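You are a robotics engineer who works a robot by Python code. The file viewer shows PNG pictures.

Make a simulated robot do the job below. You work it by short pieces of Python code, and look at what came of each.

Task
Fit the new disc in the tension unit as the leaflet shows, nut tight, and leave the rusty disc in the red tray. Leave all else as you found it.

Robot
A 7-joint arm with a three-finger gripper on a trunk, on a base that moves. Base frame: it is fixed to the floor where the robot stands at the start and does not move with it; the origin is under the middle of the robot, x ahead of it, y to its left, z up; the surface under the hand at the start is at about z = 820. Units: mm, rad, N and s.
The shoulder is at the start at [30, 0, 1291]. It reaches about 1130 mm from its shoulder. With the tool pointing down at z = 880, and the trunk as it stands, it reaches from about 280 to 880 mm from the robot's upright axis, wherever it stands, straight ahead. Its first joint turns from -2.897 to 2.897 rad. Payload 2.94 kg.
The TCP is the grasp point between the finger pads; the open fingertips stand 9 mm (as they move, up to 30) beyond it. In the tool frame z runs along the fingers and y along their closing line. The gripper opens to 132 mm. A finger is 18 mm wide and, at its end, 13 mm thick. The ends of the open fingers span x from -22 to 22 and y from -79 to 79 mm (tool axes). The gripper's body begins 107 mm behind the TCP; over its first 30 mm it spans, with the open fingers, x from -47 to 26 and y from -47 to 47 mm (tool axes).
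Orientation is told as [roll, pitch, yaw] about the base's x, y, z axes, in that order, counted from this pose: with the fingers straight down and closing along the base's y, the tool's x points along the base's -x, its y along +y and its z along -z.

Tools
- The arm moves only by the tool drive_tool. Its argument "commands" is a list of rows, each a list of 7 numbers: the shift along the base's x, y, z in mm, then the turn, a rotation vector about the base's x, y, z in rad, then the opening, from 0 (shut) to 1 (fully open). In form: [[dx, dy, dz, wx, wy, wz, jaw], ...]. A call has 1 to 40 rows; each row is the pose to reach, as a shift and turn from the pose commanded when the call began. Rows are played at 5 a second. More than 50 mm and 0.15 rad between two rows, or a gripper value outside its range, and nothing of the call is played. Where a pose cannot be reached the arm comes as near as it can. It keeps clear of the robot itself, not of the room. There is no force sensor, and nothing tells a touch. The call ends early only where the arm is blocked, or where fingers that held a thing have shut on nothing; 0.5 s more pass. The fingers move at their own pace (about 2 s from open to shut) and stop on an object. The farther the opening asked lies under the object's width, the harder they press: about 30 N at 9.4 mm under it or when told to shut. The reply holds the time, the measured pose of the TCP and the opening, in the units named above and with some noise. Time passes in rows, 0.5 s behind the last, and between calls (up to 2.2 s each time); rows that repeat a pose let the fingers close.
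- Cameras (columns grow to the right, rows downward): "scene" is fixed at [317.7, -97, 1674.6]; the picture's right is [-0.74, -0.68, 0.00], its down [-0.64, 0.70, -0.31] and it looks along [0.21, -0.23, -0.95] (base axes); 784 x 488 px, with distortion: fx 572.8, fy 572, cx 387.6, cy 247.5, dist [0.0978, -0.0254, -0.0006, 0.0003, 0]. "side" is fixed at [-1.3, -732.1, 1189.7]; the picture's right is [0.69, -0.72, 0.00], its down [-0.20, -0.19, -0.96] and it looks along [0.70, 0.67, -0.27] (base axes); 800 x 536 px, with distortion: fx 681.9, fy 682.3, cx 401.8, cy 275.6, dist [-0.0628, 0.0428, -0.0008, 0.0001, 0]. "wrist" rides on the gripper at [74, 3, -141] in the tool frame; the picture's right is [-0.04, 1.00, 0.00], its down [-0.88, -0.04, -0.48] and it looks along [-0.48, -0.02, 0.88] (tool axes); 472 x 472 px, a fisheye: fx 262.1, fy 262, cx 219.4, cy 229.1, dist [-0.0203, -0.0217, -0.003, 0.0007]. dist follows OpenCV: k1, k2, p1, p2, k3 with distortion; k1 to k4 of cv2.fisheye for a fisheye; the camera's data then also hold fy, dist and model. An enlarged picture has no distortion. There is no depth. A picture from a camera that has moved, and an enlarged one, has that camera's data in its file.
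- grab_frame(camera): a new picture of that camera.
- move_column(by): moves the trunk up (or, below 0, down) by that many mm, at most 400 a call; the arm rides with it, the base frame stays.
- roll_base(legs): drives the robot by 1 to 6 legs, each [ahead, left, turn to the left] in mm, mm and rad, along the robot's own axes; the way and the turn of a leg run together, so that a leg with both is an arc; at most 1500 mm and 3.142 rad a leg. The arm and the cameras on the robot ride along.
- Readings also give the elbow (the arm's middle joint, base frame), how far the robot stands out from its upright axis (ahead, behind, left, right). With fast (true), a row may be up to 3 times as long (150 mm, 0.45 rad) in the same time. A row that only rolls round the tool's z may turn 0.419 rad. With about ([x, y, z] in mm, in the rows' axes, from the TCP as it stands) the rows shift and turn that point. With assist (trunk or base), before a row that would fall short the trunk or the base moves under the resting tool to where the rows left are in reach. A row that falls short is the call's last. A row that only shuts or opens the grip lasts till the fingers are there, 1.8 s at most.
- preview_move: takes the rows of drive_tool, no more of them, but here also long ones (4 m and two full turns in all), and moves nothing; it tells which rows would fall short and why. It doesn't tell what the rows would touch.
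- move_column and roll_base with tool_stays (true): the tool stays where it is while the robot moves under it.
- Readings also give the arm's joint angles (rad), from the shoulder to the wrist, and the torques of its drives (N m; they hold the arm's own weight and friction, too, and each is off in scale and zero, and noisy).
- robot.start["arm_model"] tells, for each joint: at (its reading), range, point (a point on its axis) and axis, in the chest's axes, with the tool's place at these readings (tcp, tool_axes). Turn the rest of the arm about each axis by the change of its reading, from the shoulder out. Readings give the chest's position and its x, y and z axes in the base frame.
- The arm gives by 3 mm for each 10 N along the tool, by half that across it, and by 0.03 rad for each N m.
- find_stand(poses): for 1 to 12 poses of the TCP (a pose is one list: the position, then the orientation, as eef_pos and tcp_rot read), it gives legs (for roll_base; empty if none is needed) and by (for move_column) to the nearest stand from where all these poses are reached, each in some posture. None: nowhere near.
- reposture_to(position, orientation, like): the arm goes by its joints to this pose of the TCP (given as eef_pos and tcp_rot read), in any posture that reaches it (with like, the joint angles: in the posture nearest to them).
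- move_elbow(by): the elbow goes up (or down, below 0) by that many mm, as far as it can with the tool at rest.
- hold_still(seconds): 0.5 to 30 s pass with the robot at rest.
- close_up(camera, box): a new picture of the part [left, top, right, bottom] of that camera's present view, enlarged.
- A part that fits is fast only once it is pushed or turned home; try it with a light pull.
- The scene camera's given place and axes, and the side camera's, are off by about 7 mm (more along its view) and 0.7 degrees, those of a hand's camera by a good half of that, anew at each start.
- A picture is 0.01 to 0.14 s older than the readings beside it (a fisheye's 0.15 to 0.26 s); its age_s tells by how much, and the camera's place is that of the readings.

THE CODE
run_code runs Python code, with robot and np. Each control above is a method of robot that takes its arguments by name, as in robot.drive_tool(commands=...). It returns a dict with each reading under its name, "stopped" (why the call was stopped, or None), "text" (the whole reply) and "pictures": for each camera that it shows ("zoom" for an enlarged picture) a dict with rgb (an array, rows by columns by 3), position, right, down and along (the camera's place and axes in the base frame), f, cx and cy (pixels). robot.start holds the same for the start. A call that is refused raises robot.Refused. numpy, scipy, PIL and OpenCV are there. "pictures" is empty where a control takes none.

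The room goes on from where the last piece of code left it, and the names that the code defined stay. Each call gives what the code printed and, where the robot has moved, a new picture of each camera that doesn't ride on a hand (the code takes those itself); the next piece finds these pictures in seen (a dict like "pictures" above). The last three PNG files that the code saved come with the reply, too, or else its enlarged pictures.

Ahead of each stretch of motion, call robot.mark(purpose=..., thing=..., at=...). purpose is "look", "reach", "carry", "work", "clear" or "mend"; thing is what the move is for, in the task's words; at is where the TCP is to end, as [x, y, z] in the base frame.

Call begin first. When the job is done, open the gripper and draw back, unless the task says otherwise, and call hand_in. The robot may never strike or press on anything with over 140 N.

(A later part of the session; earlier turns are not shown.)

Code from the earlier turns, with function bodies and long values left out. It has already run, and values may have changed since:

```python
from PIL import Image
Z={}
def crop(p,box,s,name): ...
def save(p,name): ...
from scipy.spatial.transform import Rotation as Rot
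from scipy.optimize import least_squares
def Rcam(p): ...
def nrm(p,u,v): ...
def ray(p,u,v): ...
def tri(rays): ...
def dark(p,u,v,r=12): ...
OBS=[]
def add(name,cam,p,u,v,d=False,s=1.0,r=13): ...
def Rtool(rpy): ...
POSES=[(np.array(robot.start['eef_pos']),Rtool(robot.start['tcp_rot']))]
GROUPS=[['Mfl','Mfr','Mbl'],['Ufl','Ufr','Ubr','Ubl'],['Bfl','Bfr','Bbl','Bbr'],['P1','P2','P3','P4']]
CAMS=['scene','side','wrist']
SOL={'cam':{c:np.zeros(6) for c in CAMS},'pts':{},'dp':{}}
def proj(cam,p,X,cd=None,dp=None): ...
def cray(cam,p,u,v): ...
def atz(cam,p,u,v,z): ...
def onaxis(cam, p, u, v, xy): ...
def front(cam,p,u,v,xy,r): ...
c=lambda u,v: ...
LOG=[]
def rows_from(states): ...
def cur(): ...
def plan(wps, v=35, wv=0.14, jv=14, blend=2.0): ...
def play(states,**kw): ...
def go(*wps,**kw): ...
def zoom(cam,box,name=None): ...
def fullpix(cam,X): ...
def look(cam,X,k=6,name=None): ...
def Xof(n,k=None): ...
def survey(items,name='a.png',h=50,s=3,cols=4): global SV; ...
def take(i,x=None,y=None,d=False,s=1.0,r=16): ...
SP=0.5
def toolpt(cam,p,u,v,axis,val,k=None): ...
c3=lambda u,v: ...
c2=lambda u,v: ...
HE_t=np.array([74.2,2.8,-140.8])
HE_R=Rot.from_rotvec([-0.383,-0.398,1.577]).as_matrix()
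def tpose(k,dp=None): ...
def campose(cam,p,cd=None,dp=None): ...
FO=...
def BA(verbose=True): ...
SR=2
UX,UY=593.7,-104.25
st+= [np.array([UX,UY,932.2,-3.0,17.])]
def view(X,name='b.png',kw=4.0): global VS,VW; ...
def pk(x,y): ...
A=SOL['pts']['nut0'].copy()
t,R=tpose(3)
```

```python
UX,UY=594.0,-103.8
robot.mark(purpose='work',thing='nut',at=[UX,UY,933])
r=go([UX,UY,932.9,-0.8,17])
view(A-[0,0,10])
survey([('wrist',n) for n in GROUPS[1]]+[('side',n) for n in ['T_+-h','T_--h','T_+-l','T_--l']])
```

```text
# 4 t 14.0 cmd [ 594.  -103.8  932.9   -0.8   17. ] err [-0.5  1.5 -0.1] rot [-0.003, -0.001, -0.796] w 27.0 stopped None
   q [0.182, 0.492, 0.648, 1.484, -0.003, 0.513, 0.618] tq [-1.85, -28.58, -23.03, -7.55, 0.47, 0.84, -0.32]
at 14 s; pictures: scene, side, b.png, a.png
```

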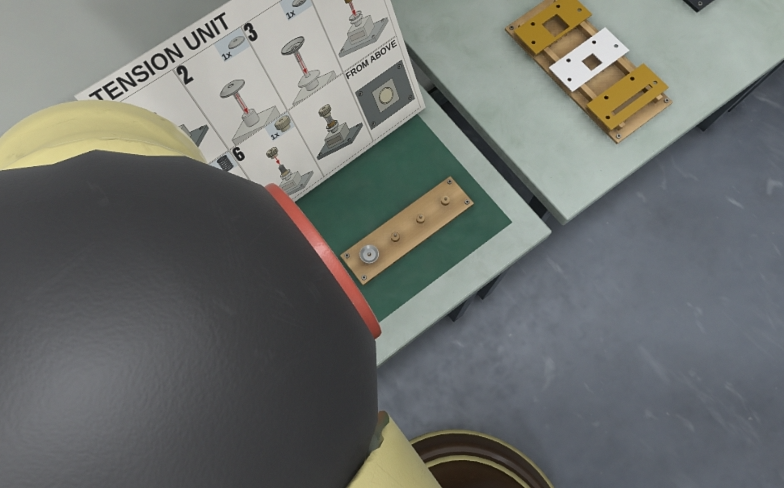

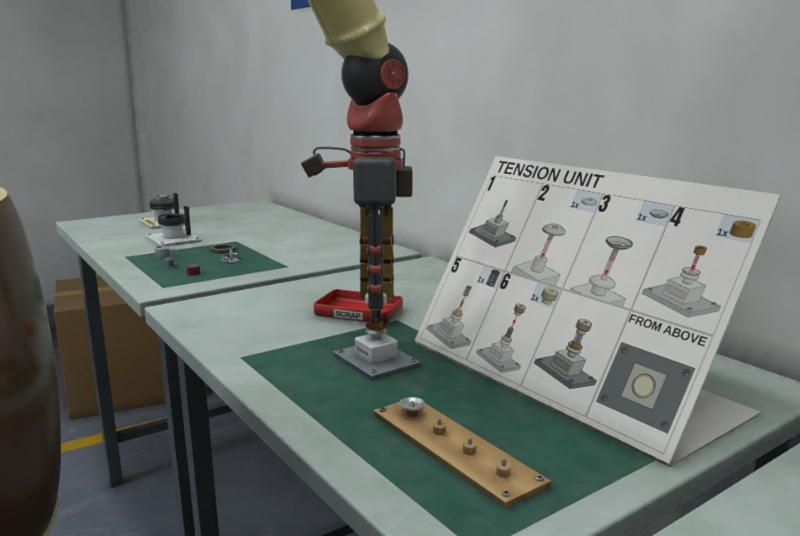

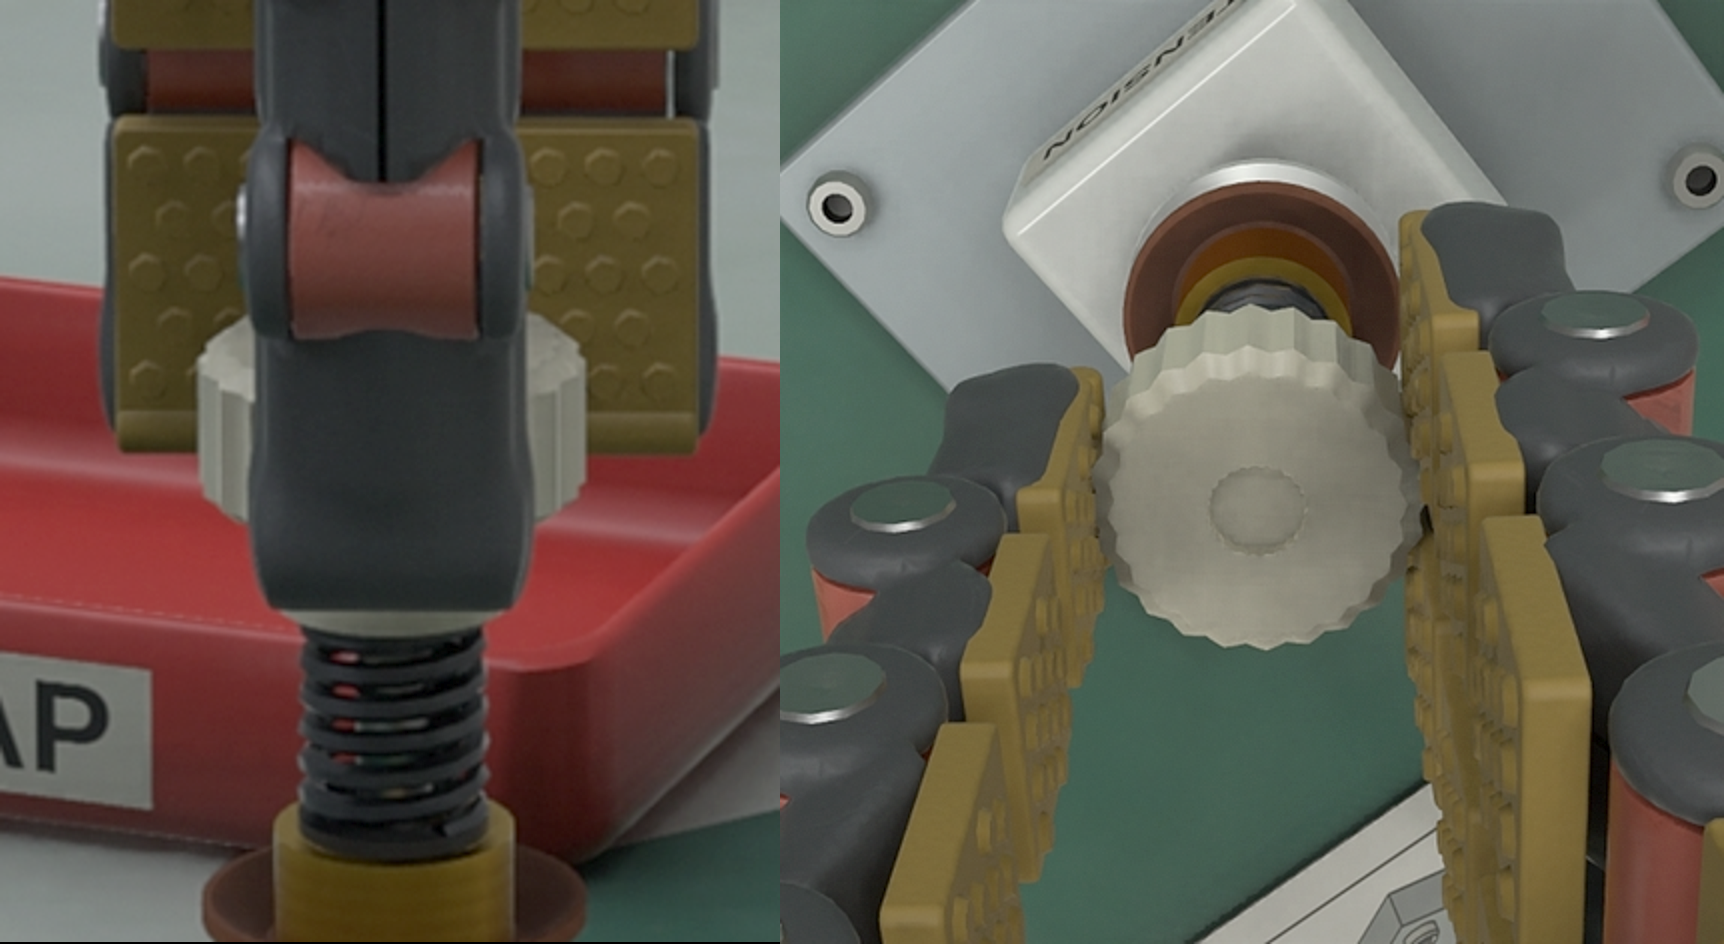

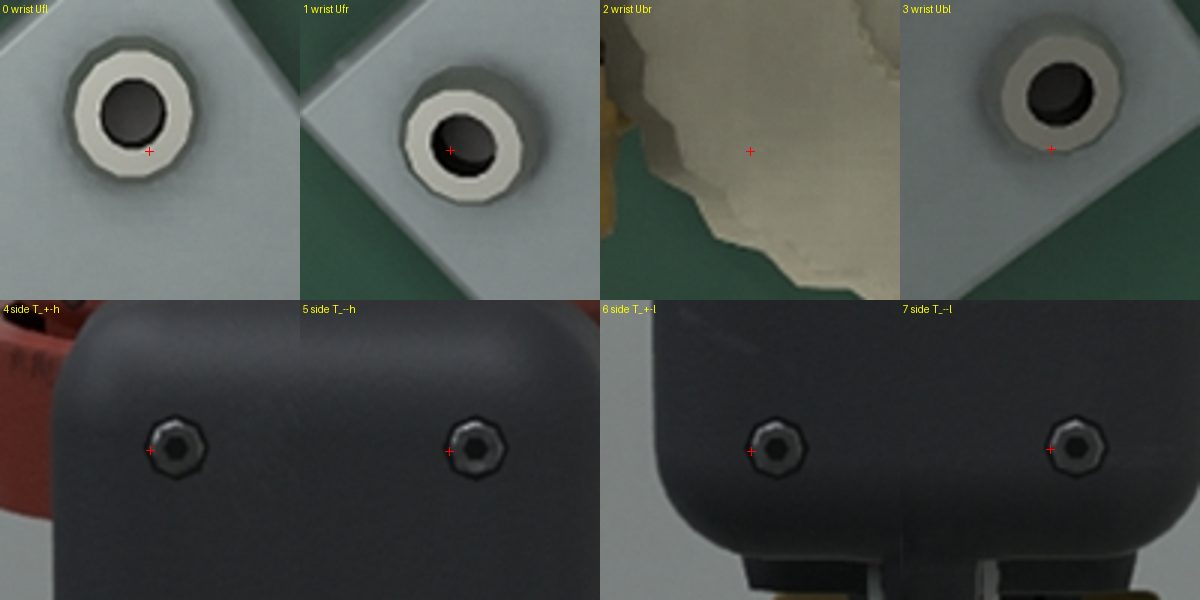

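```python
s4=zoom('side',[310,290,443,379])
def sbs(ps,box,s,name,g=0.7):
    ims=[np.array(Image.fromarray(p['rgb']).crop(box).resize(((box[2]-box[0])*s,(box[3]-box[1])*s),Image.BICUBIC)) for p in ps]
    save((255*(np.hstack(ims)/255.)**g).astype(np.uint8),name)
sbs([Z['su'],s4],(320,60,480,260),5,'a.png')
for p in [Z['su'],s4]:
    g=p['rgb'][:,390:404].astype(float).mean((1,2));print(p['cx'],p['cy'],g[120:132].round())
```

```text
552.3 -85.5 [78. 79. 79. 80. 81. 84. 76. 33. 10. 13. 11. 12.]
552.3 -85.5 [59. 58. 56. 56. 59. 41. 14. 13. 13. 10.  7. 11.]
at 14 s; pictures: a.png
```

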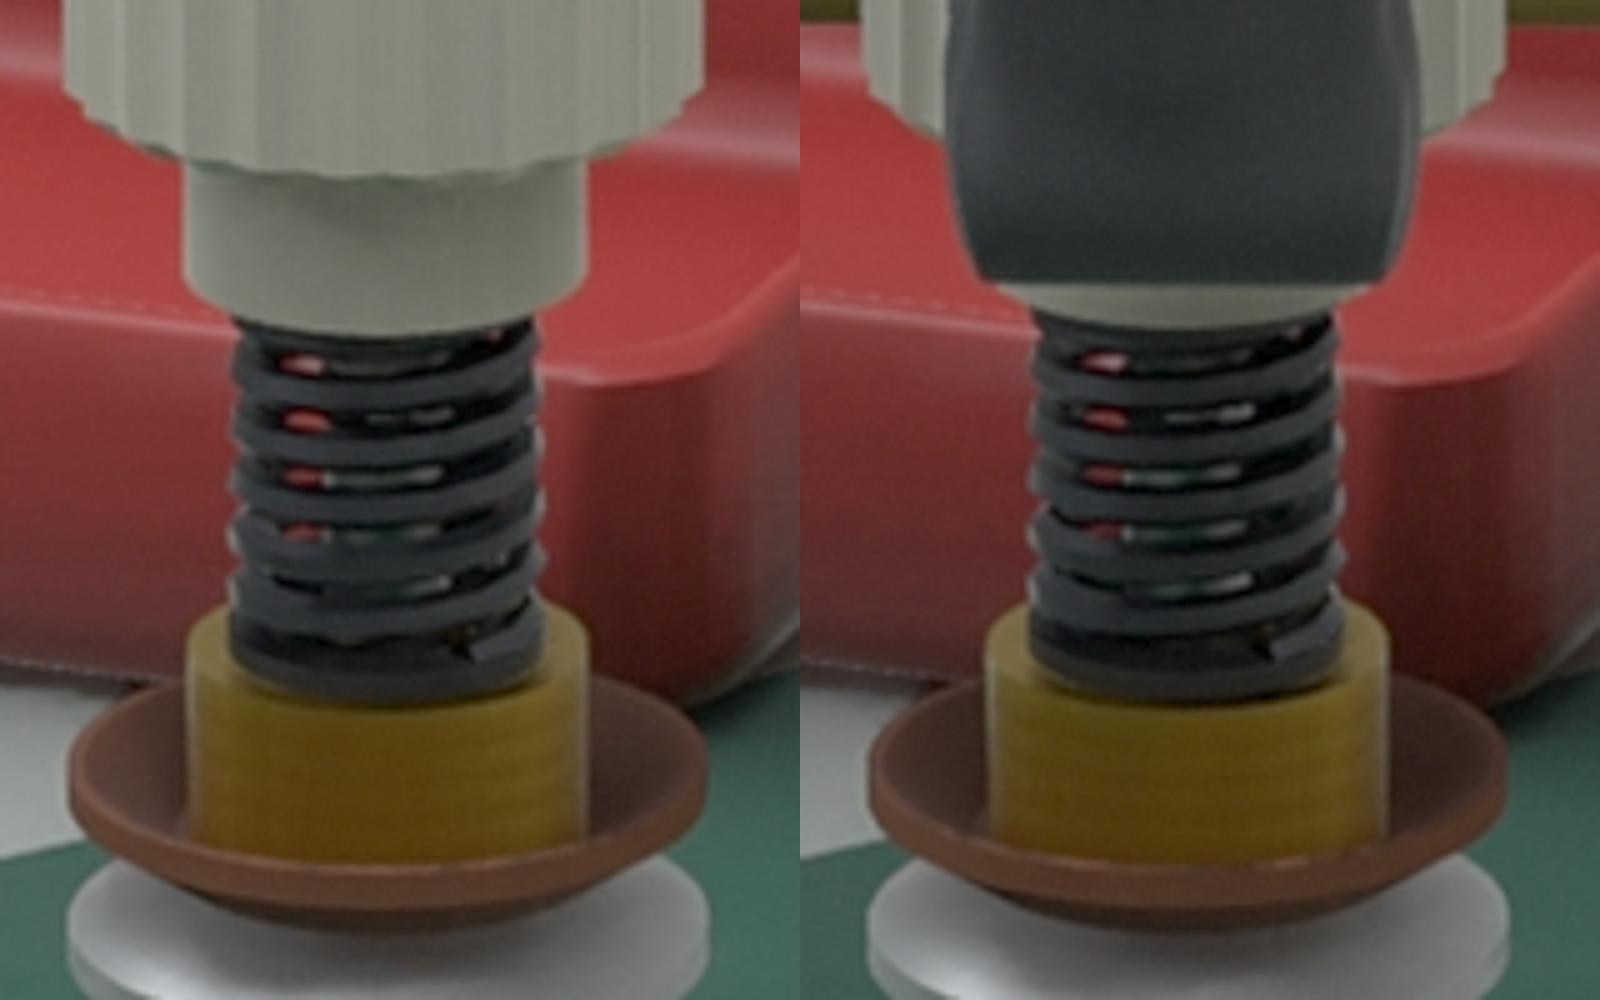

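```python
r=go([UX,UY,934.6,2.72,17])
s5=zoom('side',[310,290,443,379])
sbs([Z['su'],s5],(320,0,480,200),5,'a.png')
view(A-[0,0,10])
```

```text
# 5 t 19.8 cmd [ 594.   -103.8   934.6     2.72   17.  ] err [-0.1  1.2 -0.3] rot [-0.002, -0.002, 2.717] w 27.0 stopped None
   q [0.183, 0.487, 0.653, 1.484, 0.007, 0.515, -2.908] tq [0.7, -29.63, -23.99, -7.96, -0.02, 1.2, -0.36]
at 20 s; pictures: scene, side, a.png, b.png
```

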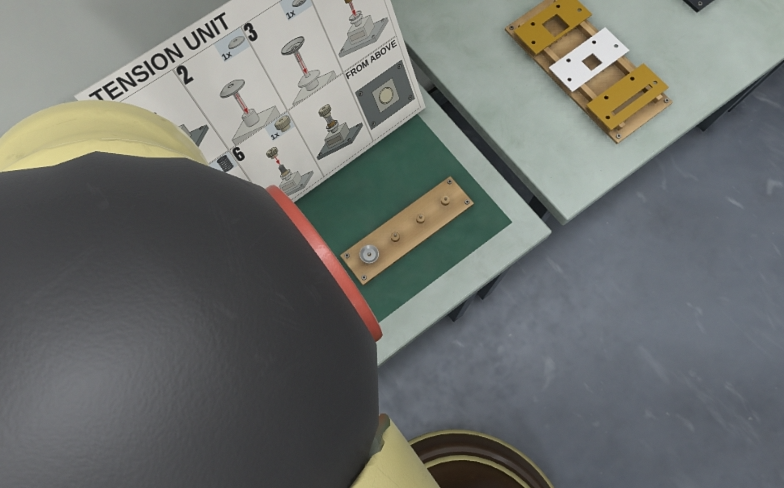

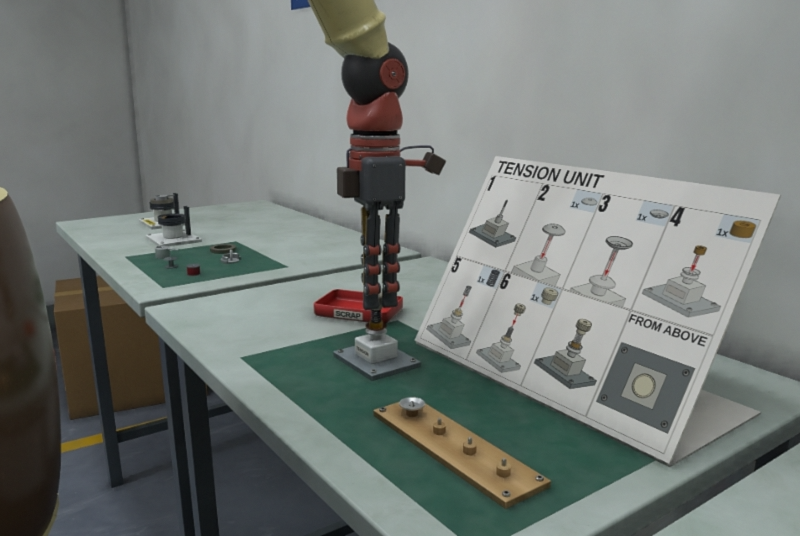

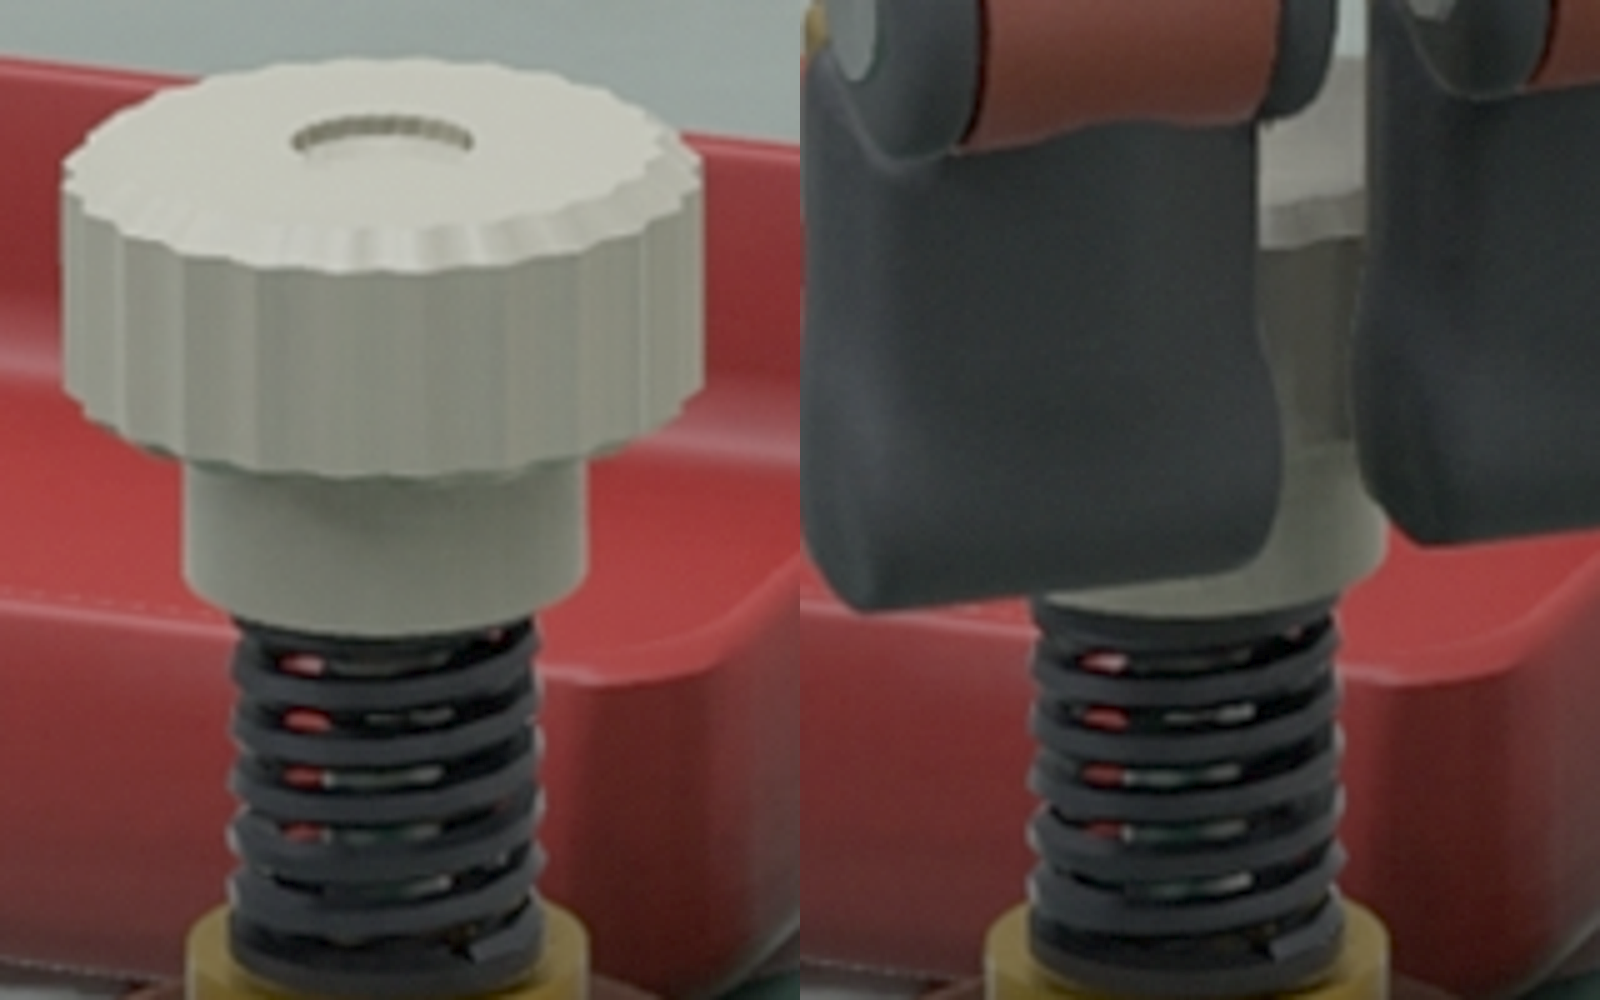

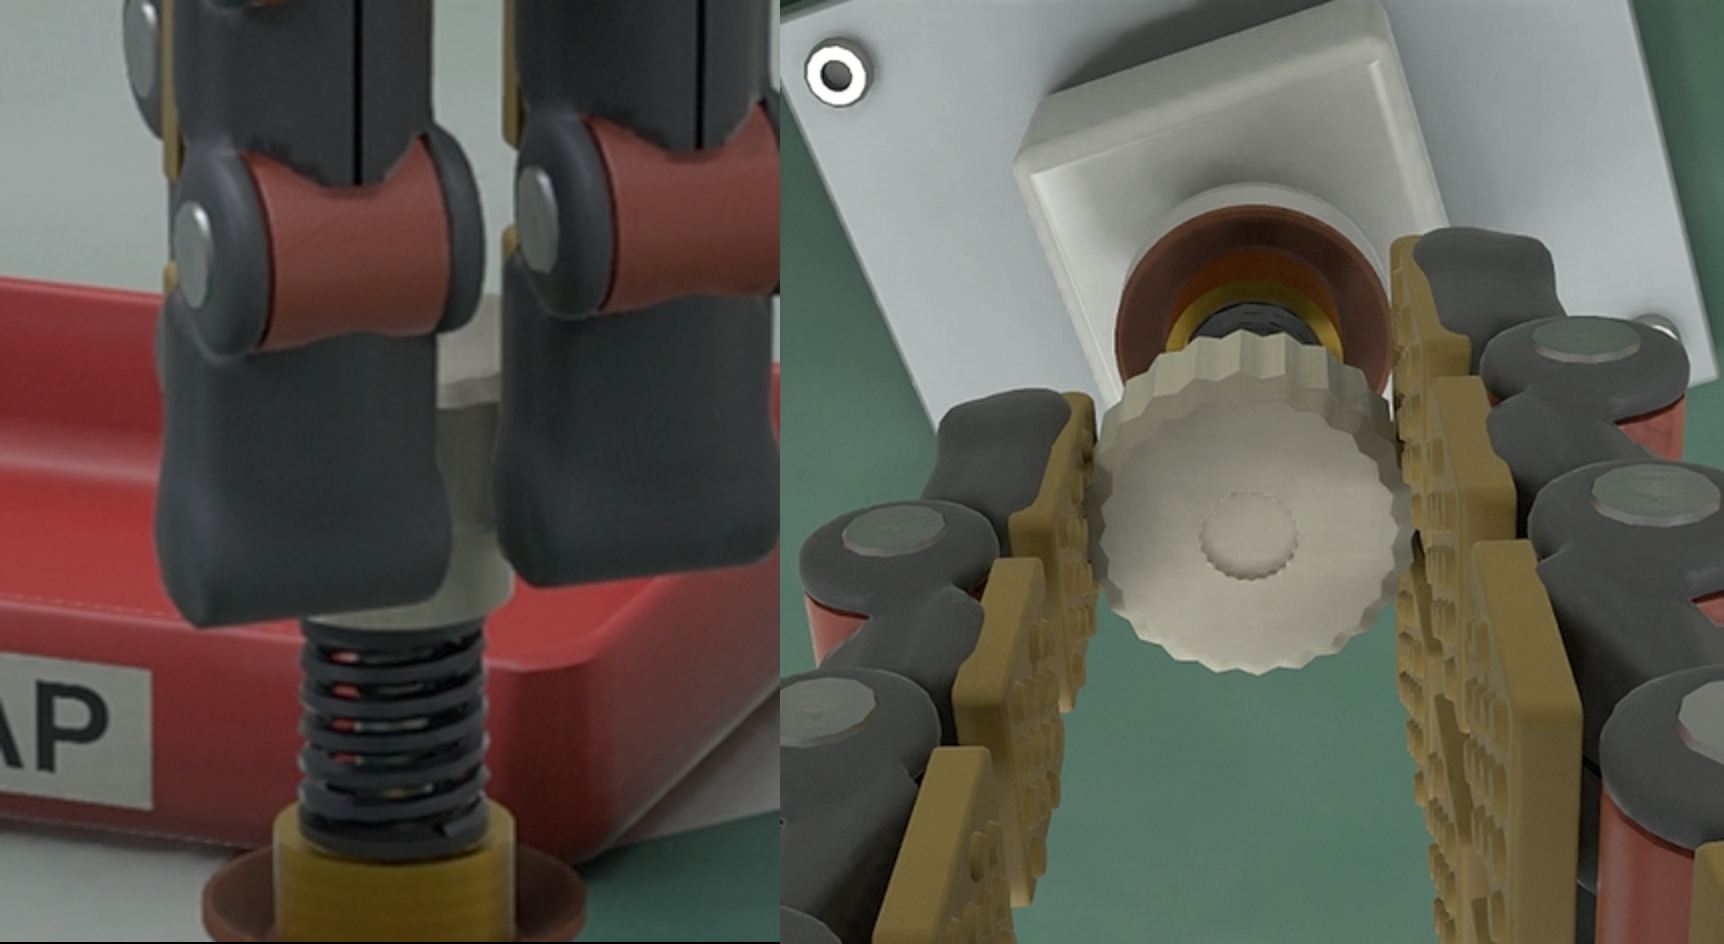

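```python
def roll(s0,yaw1,dz=0,step=0.40):
    d=yaw1-s0[3];n=int(np.ceil(abs(d)/step+1.4));w=np.ones(n);w[0]=0.45;w[-1]=0.3;w[-2]=0.85;f=np.cumsum(w)/w.sum()
    return [np.array([s0[0],s0[1],s0[2]+dz*a,s0[3]+d*a,s0[4]]) for a in f]
def hubrise():
    p=zoom('side',[310,290,443,379]);g=p['rgb'][:,392:403].astype(float).mean((1,2))
    v=127
    while v>60 and not (g[v]>38 and g[v-1]>38 and g[v-2]>38): v-=1
    hi=g[v-2];lo=g[v+3];e=v-1.5+np.clip((g[v-1:v+3]-lo)/(hi-lo),0,1).sum()
    return (126.8-e)*0.232,p
UX,UY=594.2,-103.5
def stroke_out(zgrip):
    s=cur();s[4]=38;st=[s.copy()]
    s=np.array([UX,UY,zgrip,s[3]-0.12,38]);st.append(s)
    st+=roll(s,-3.05);s=st[-1].copy();s[4]=17;st.append(s)
    play(st)
    play(roll(cur(),2.72,dz=2.6,step=0.32))
try:
    stroke_out(933.1)
except robot.Refused as e: print('refused',e)
h,s5=hubrise();print(h);sbs([Z['su'],s5],(320,0,480,200),4,'a.png')
```

```text
# 6 t 25.4 cmd [ 594.2  -103.5   933.1    -3.05   17.  ] err [-0.8  0.6  0.9] rot [-0.001, -0.002, -3.051] w 27.0 stopped None
   q [0.183, 0.489, 0.653, 1.478, 0.003, 0.518, 2.864] tq [-1.0, -29.07, -24.87, -9.56, 0.27, 0.19, -0.34]
# 7 t 29.7 cmd [ 594.2  -103.5   935.7     2.72   17.  ] err [0.1 2.  0. ] rot [0.0, -0.002, 2.719] w 27.0 stopped None
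   q [0.183, 0.482, 0.66, 1.48, 0.005, 0.517, -2.906] tq [-1.03, -31.59, -26.72, -10.07, 0.1, 0.62, -0.3]
1.8214740157480316
at 30 s; pictures: scene, side, a.png
```

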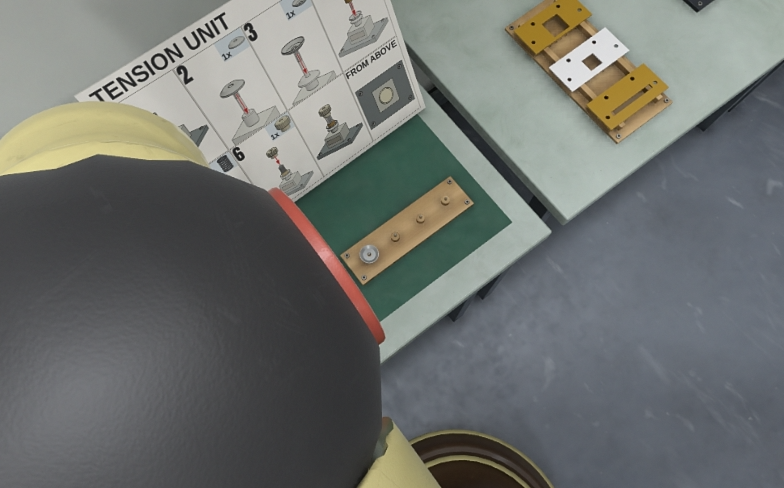

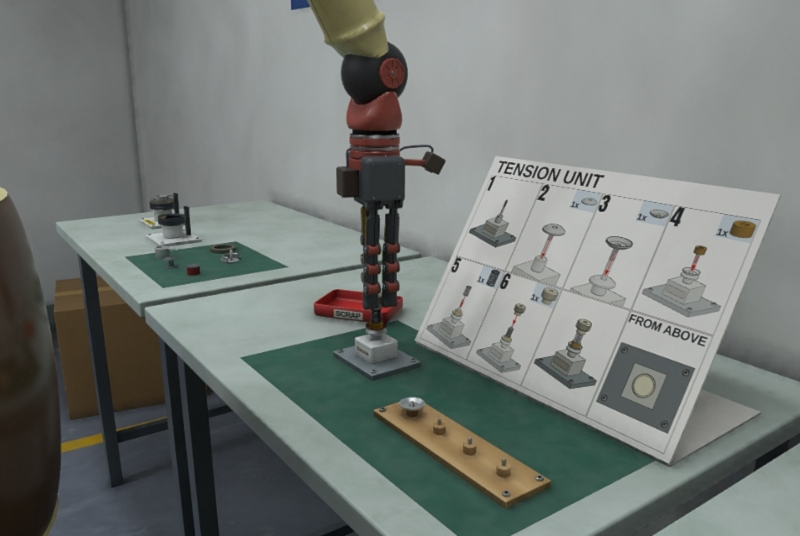

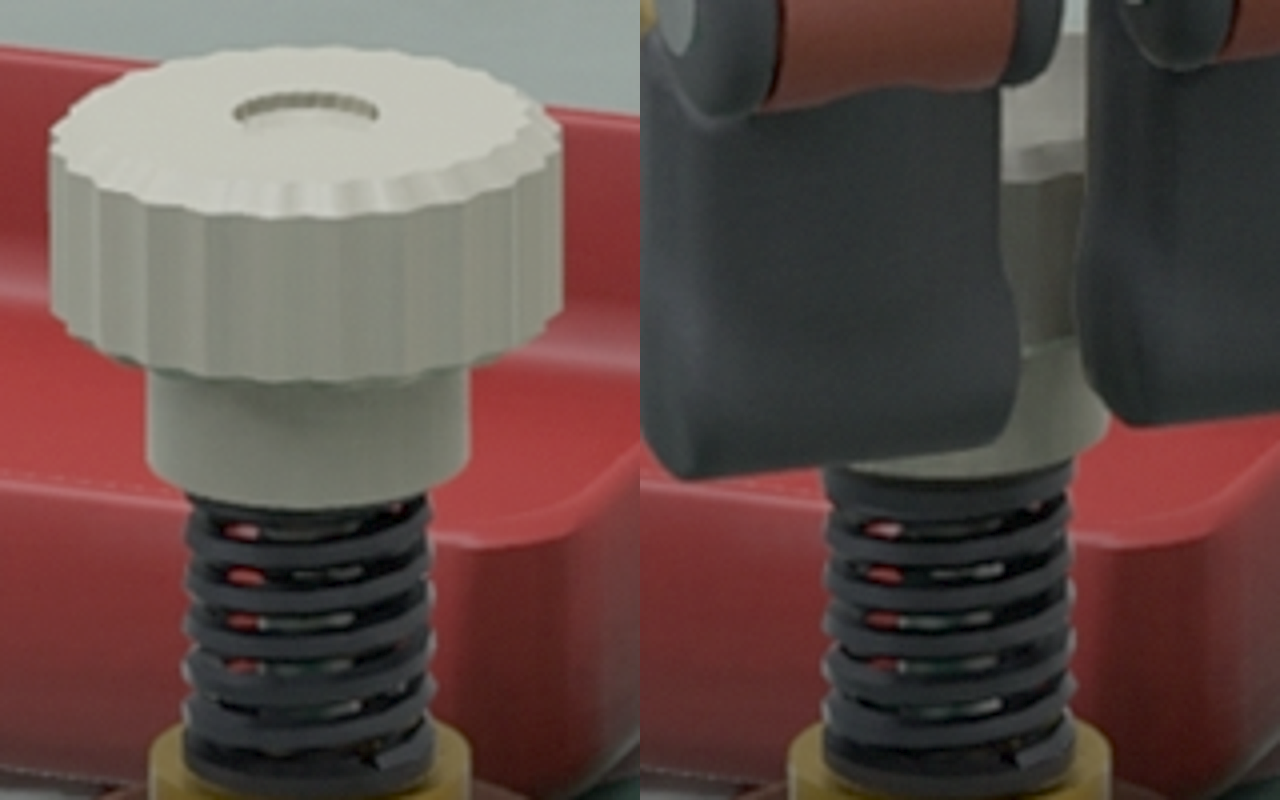

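```python
stroke_out(934.0)
h,s5=hubrise();print(h,'expected',17.26/6.283);sbs([Z['su'],s5],(320,0,480,200),4,'a.png')
```

```text
# 8 t 35.1 cmd [ 594.2  -103.5   934.     -3.05   17.  ] err [0.6 1.5 1.4] rot [-0.005, -0.003, -3.053] w 27.0 stopped None
   q [0.185, 0.483, 0.661, 1.473, 0.01, 0.522, 2.862] tq [-0.75, -29.52, -23.37, -8.02, 0.1, 0.49, -0.27]
# 9 t 39.5 cmd [ 594.2  -103.5   936.6     2.72   17.  ] err [-0.9  0.2 -1.1] rot [-0.002, -0.003, 2.724] w 27.0 stopped None
   q [0.183, 0.476, 0.667, 1.475, 0.009, 0.52, -2.916] tq [0.39, -31.21, -25.22, -8.64, -0.22, 1.05, -0.25]
2.6901731432858225 expected 2.7470953366226327
at 39 s; pictures: scene, side, a.png
```

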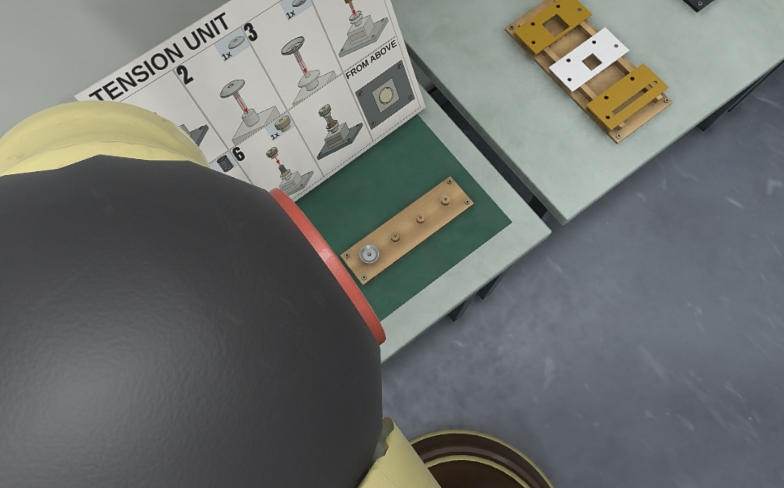

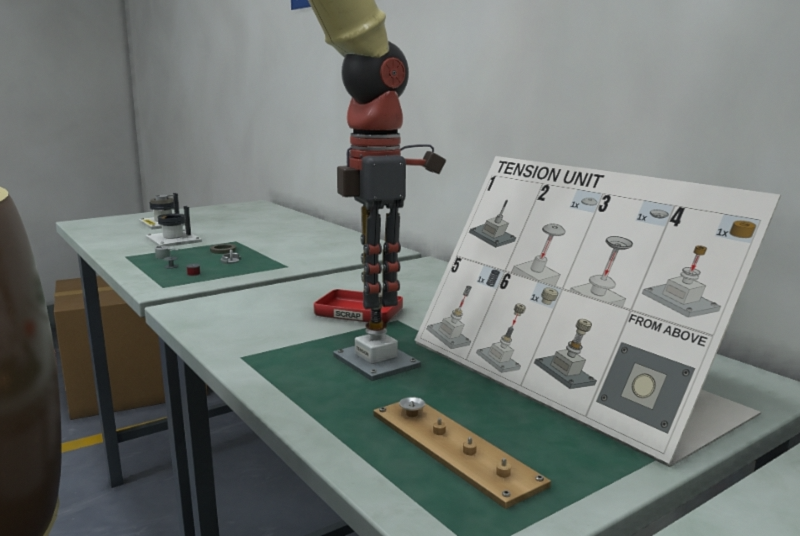

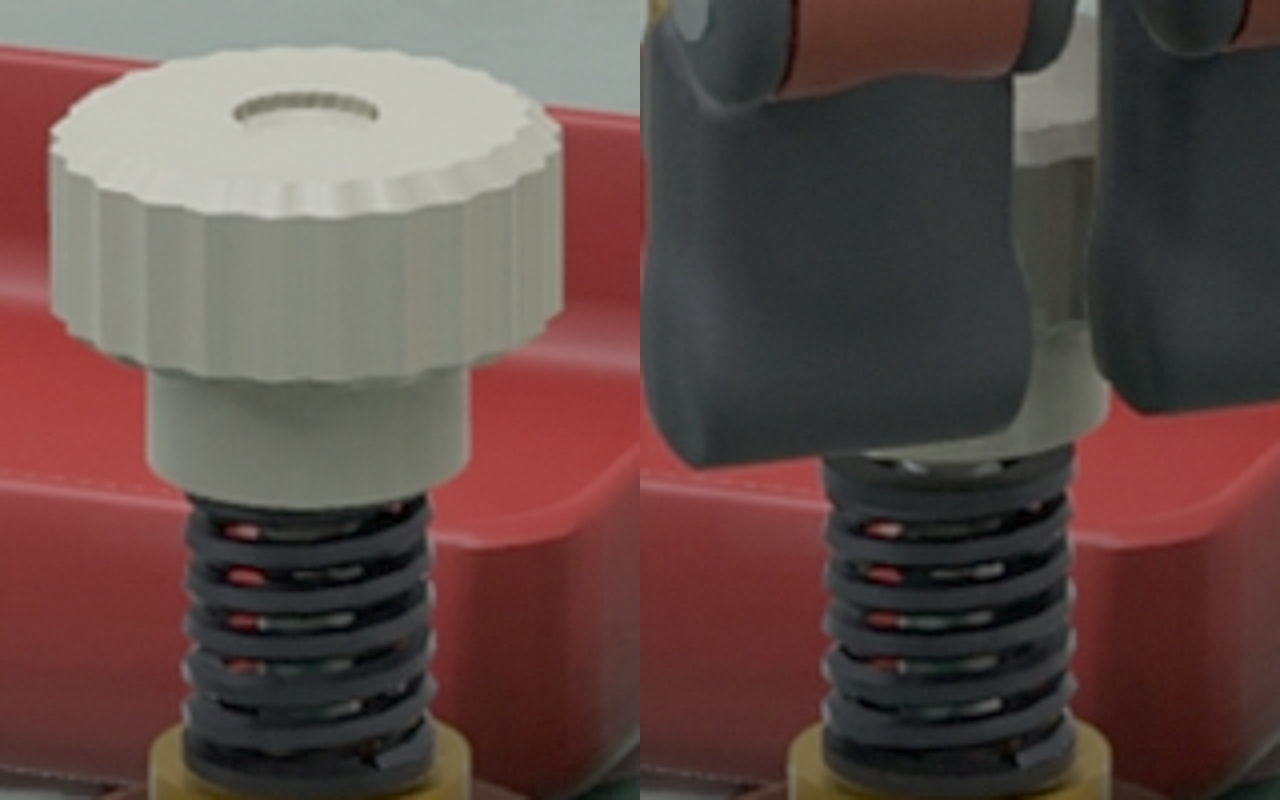

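```python
stroke_out(934.9)
h,s5=hubrise();print(h,'expected',23.03/6.283);sbs([Z['su'],s5],(320,0,480,200),4,'a.png')
```

```text
# 10 t 45.0 cmd [ 594.2  -103.5   934.9    -3.05   17.  ] err [-2.3  0.7  0.9] rot [0.001, -0.002, -3.047] w 27.0 stopped None
   q [0.182, 0.476, 0.668, 1.471, -0.003, 0.522, 2.868] tq [-0.39, -28.56, -24.39, -9.28, 0.15, 0.24, -0.34]
# 11 t 49.4 cmd [ 594.2  -103.5   937.5     2.72   17.  ] err [-0.9  1.7 -1.5] rot [0.0, -0.005, 2.718] w 27.0 stopped None
   q [0.183, 0.475, 0.667, 1.475, 0.005, 0.522, -2.904] tq [-1.08, -32.14, -26.96, -10.59, 0.1, 0.38, -0.34]
3.7143226697353278 expected 3.6654464427821103
at 49 s; pictures: scene, side, a.png
```

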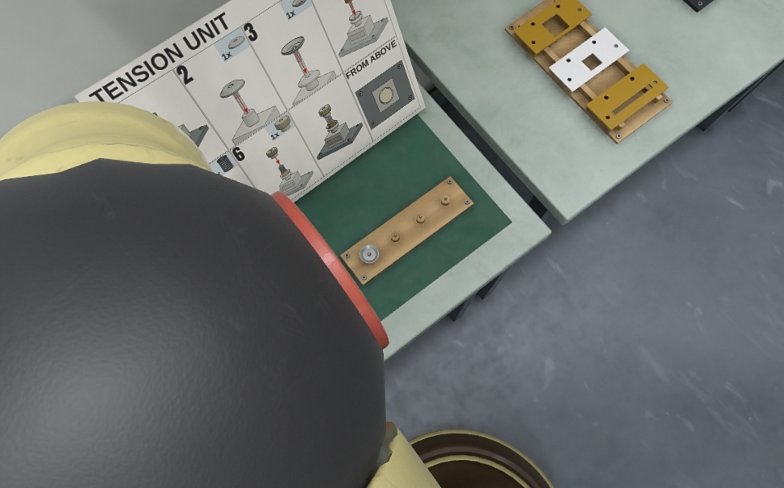

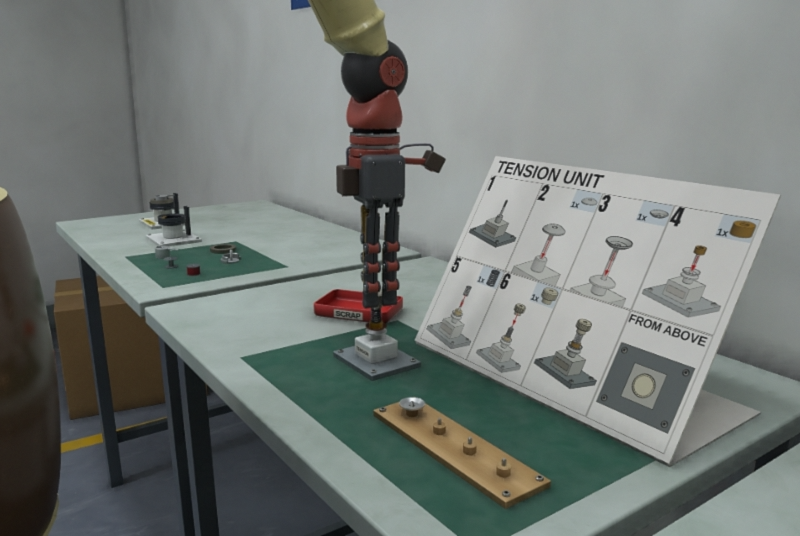

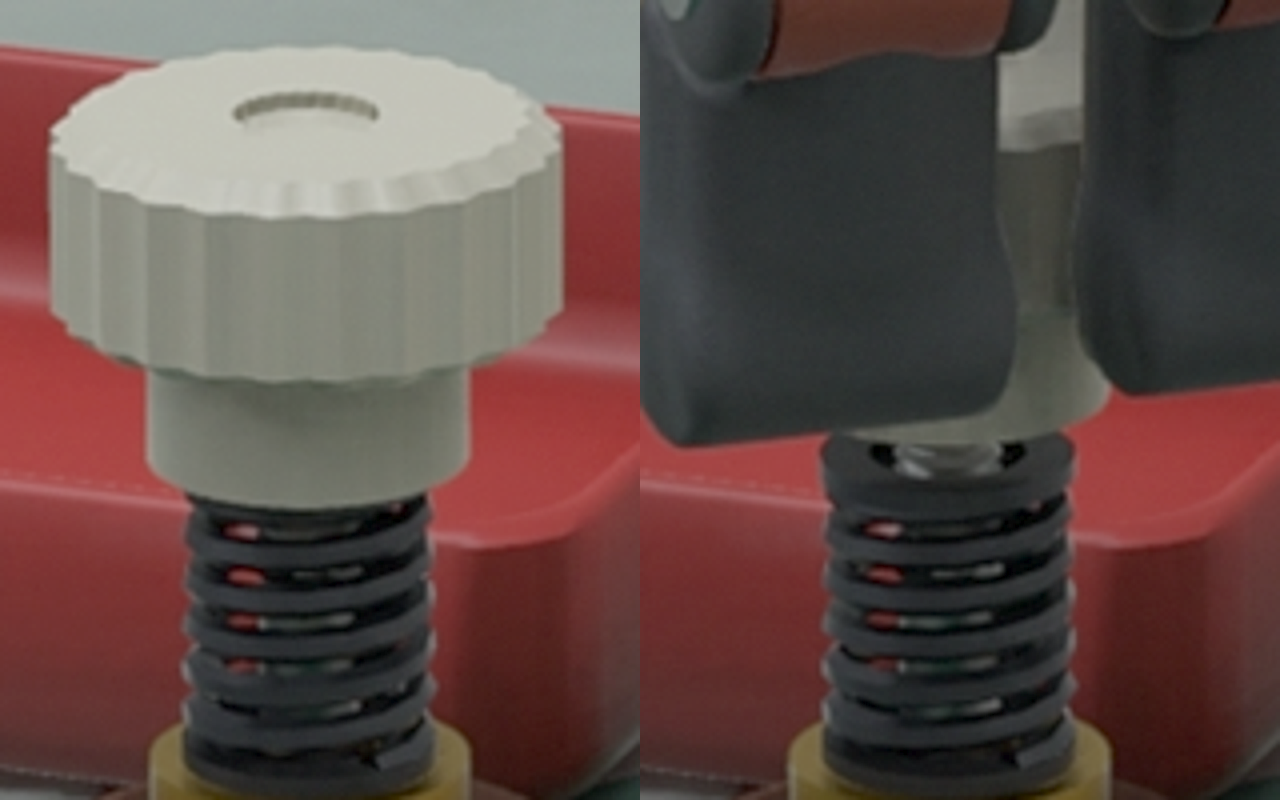

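```python
stroke_out(935.8)
h,s5=hubrise();print(h,'expected',28.8/6.283);sbs([Z['su'],s5],(320,0,480,200),4,'a.png')
```

```text
# 12 t 54.7 cmd [ 594.2  -103.5   935.8    -3.05   17.  ] err [-0.7  1.4  0.6] rot [0.002, -0.002, -3.055] w 27.0 stopped None
   q [0.18, 0.475, 0.668, 1.471, -0.005, 0.524, 2.88] tq [-1.87, -28.42, -23.96, -8.8, 0.46, 0.27, -0.36]
# 13 t 59.4 cmd [ 594.2  -103.5   938.4     2.72   17.  ] err [-1.   0.   0.4] rot [-0.002, 0.001, 2.718] w 27.0 stopped None
   q [0.183, 0.473, 0.667, 1.473, 0.003, 0.525, -2.906] tq [-1.12, -29.46, -24.61, -9.32, -0.01, 0.26, -0.13]
2.1730152823920257 expected 4.583797548941588
at 59 s; pictures: scene, side, a.png
```

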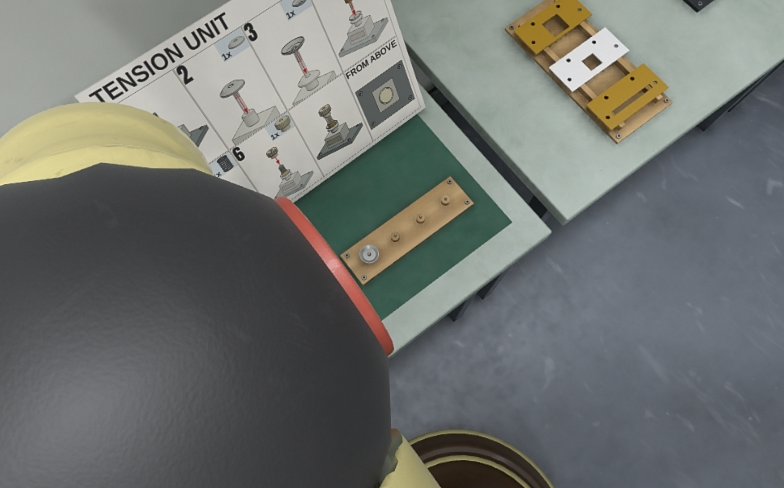

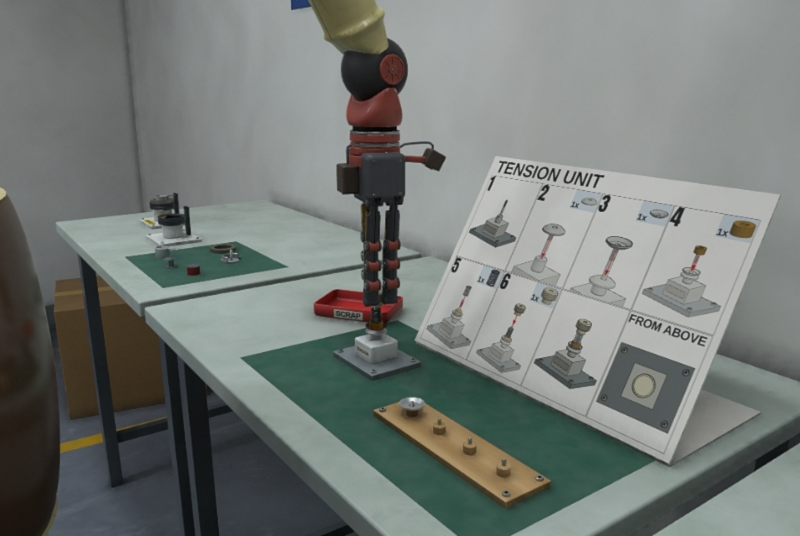

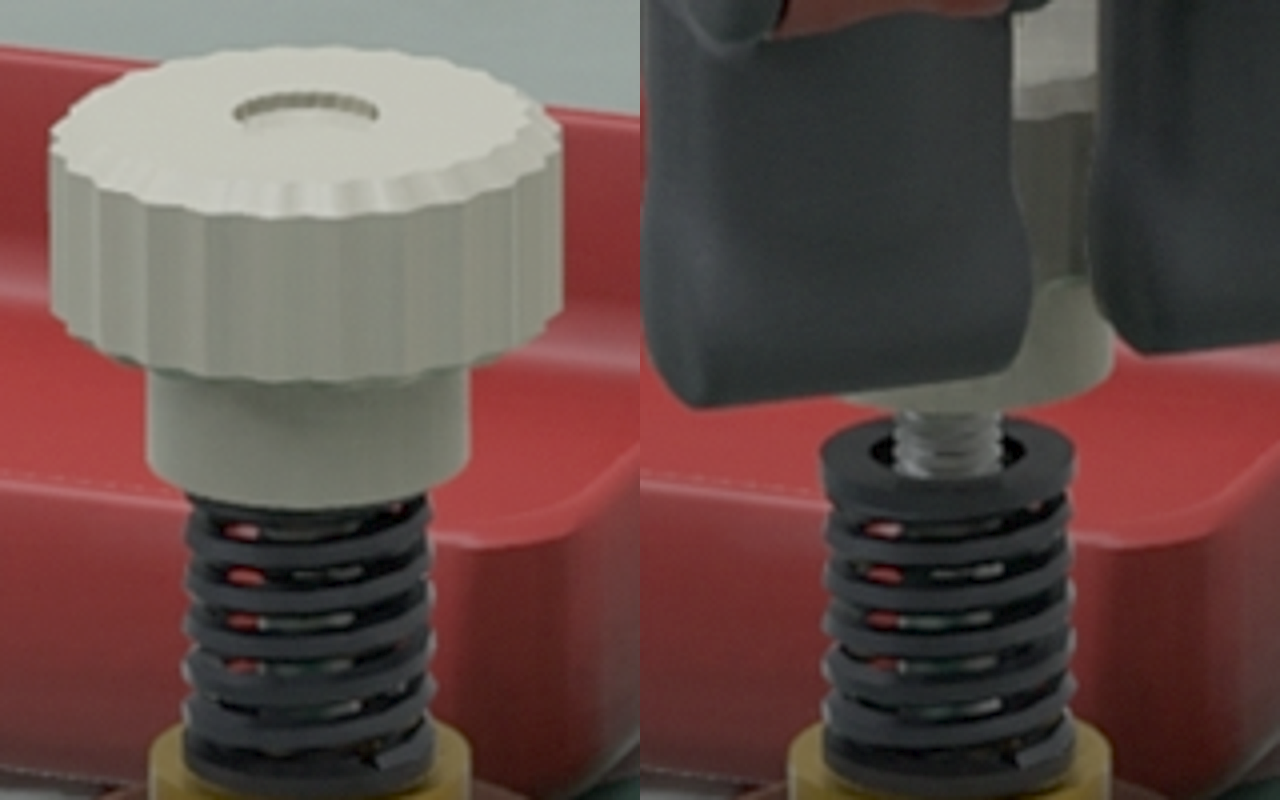

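```python
P4=SOL['pts']['P4'].copy()
robot.mark(purpose='carry',thing='nut',at=[P4[0],P4[1],873.5])
go([UX,UY,946,2.72,17,4],[UX,UY,962,2.72,17,10])
view([UX,UY,915])
```

```text
# 14 t 61.0 cmd [ 594.2  -103.5   962.      2.72   17.  ] err [-1.5  0.2  1.2] rot [-0.002, -0.003, 2.718] w 27.0 stopped None
   q [0.185, 0.431, 0.653, 1.494, 0.005, 0.559, -2.906] tq [-1.73, -27.71, -24.35, -9.31, 0.37, 0.32, -0.34]
at 61 s; pictures: scene, side, b.png
```

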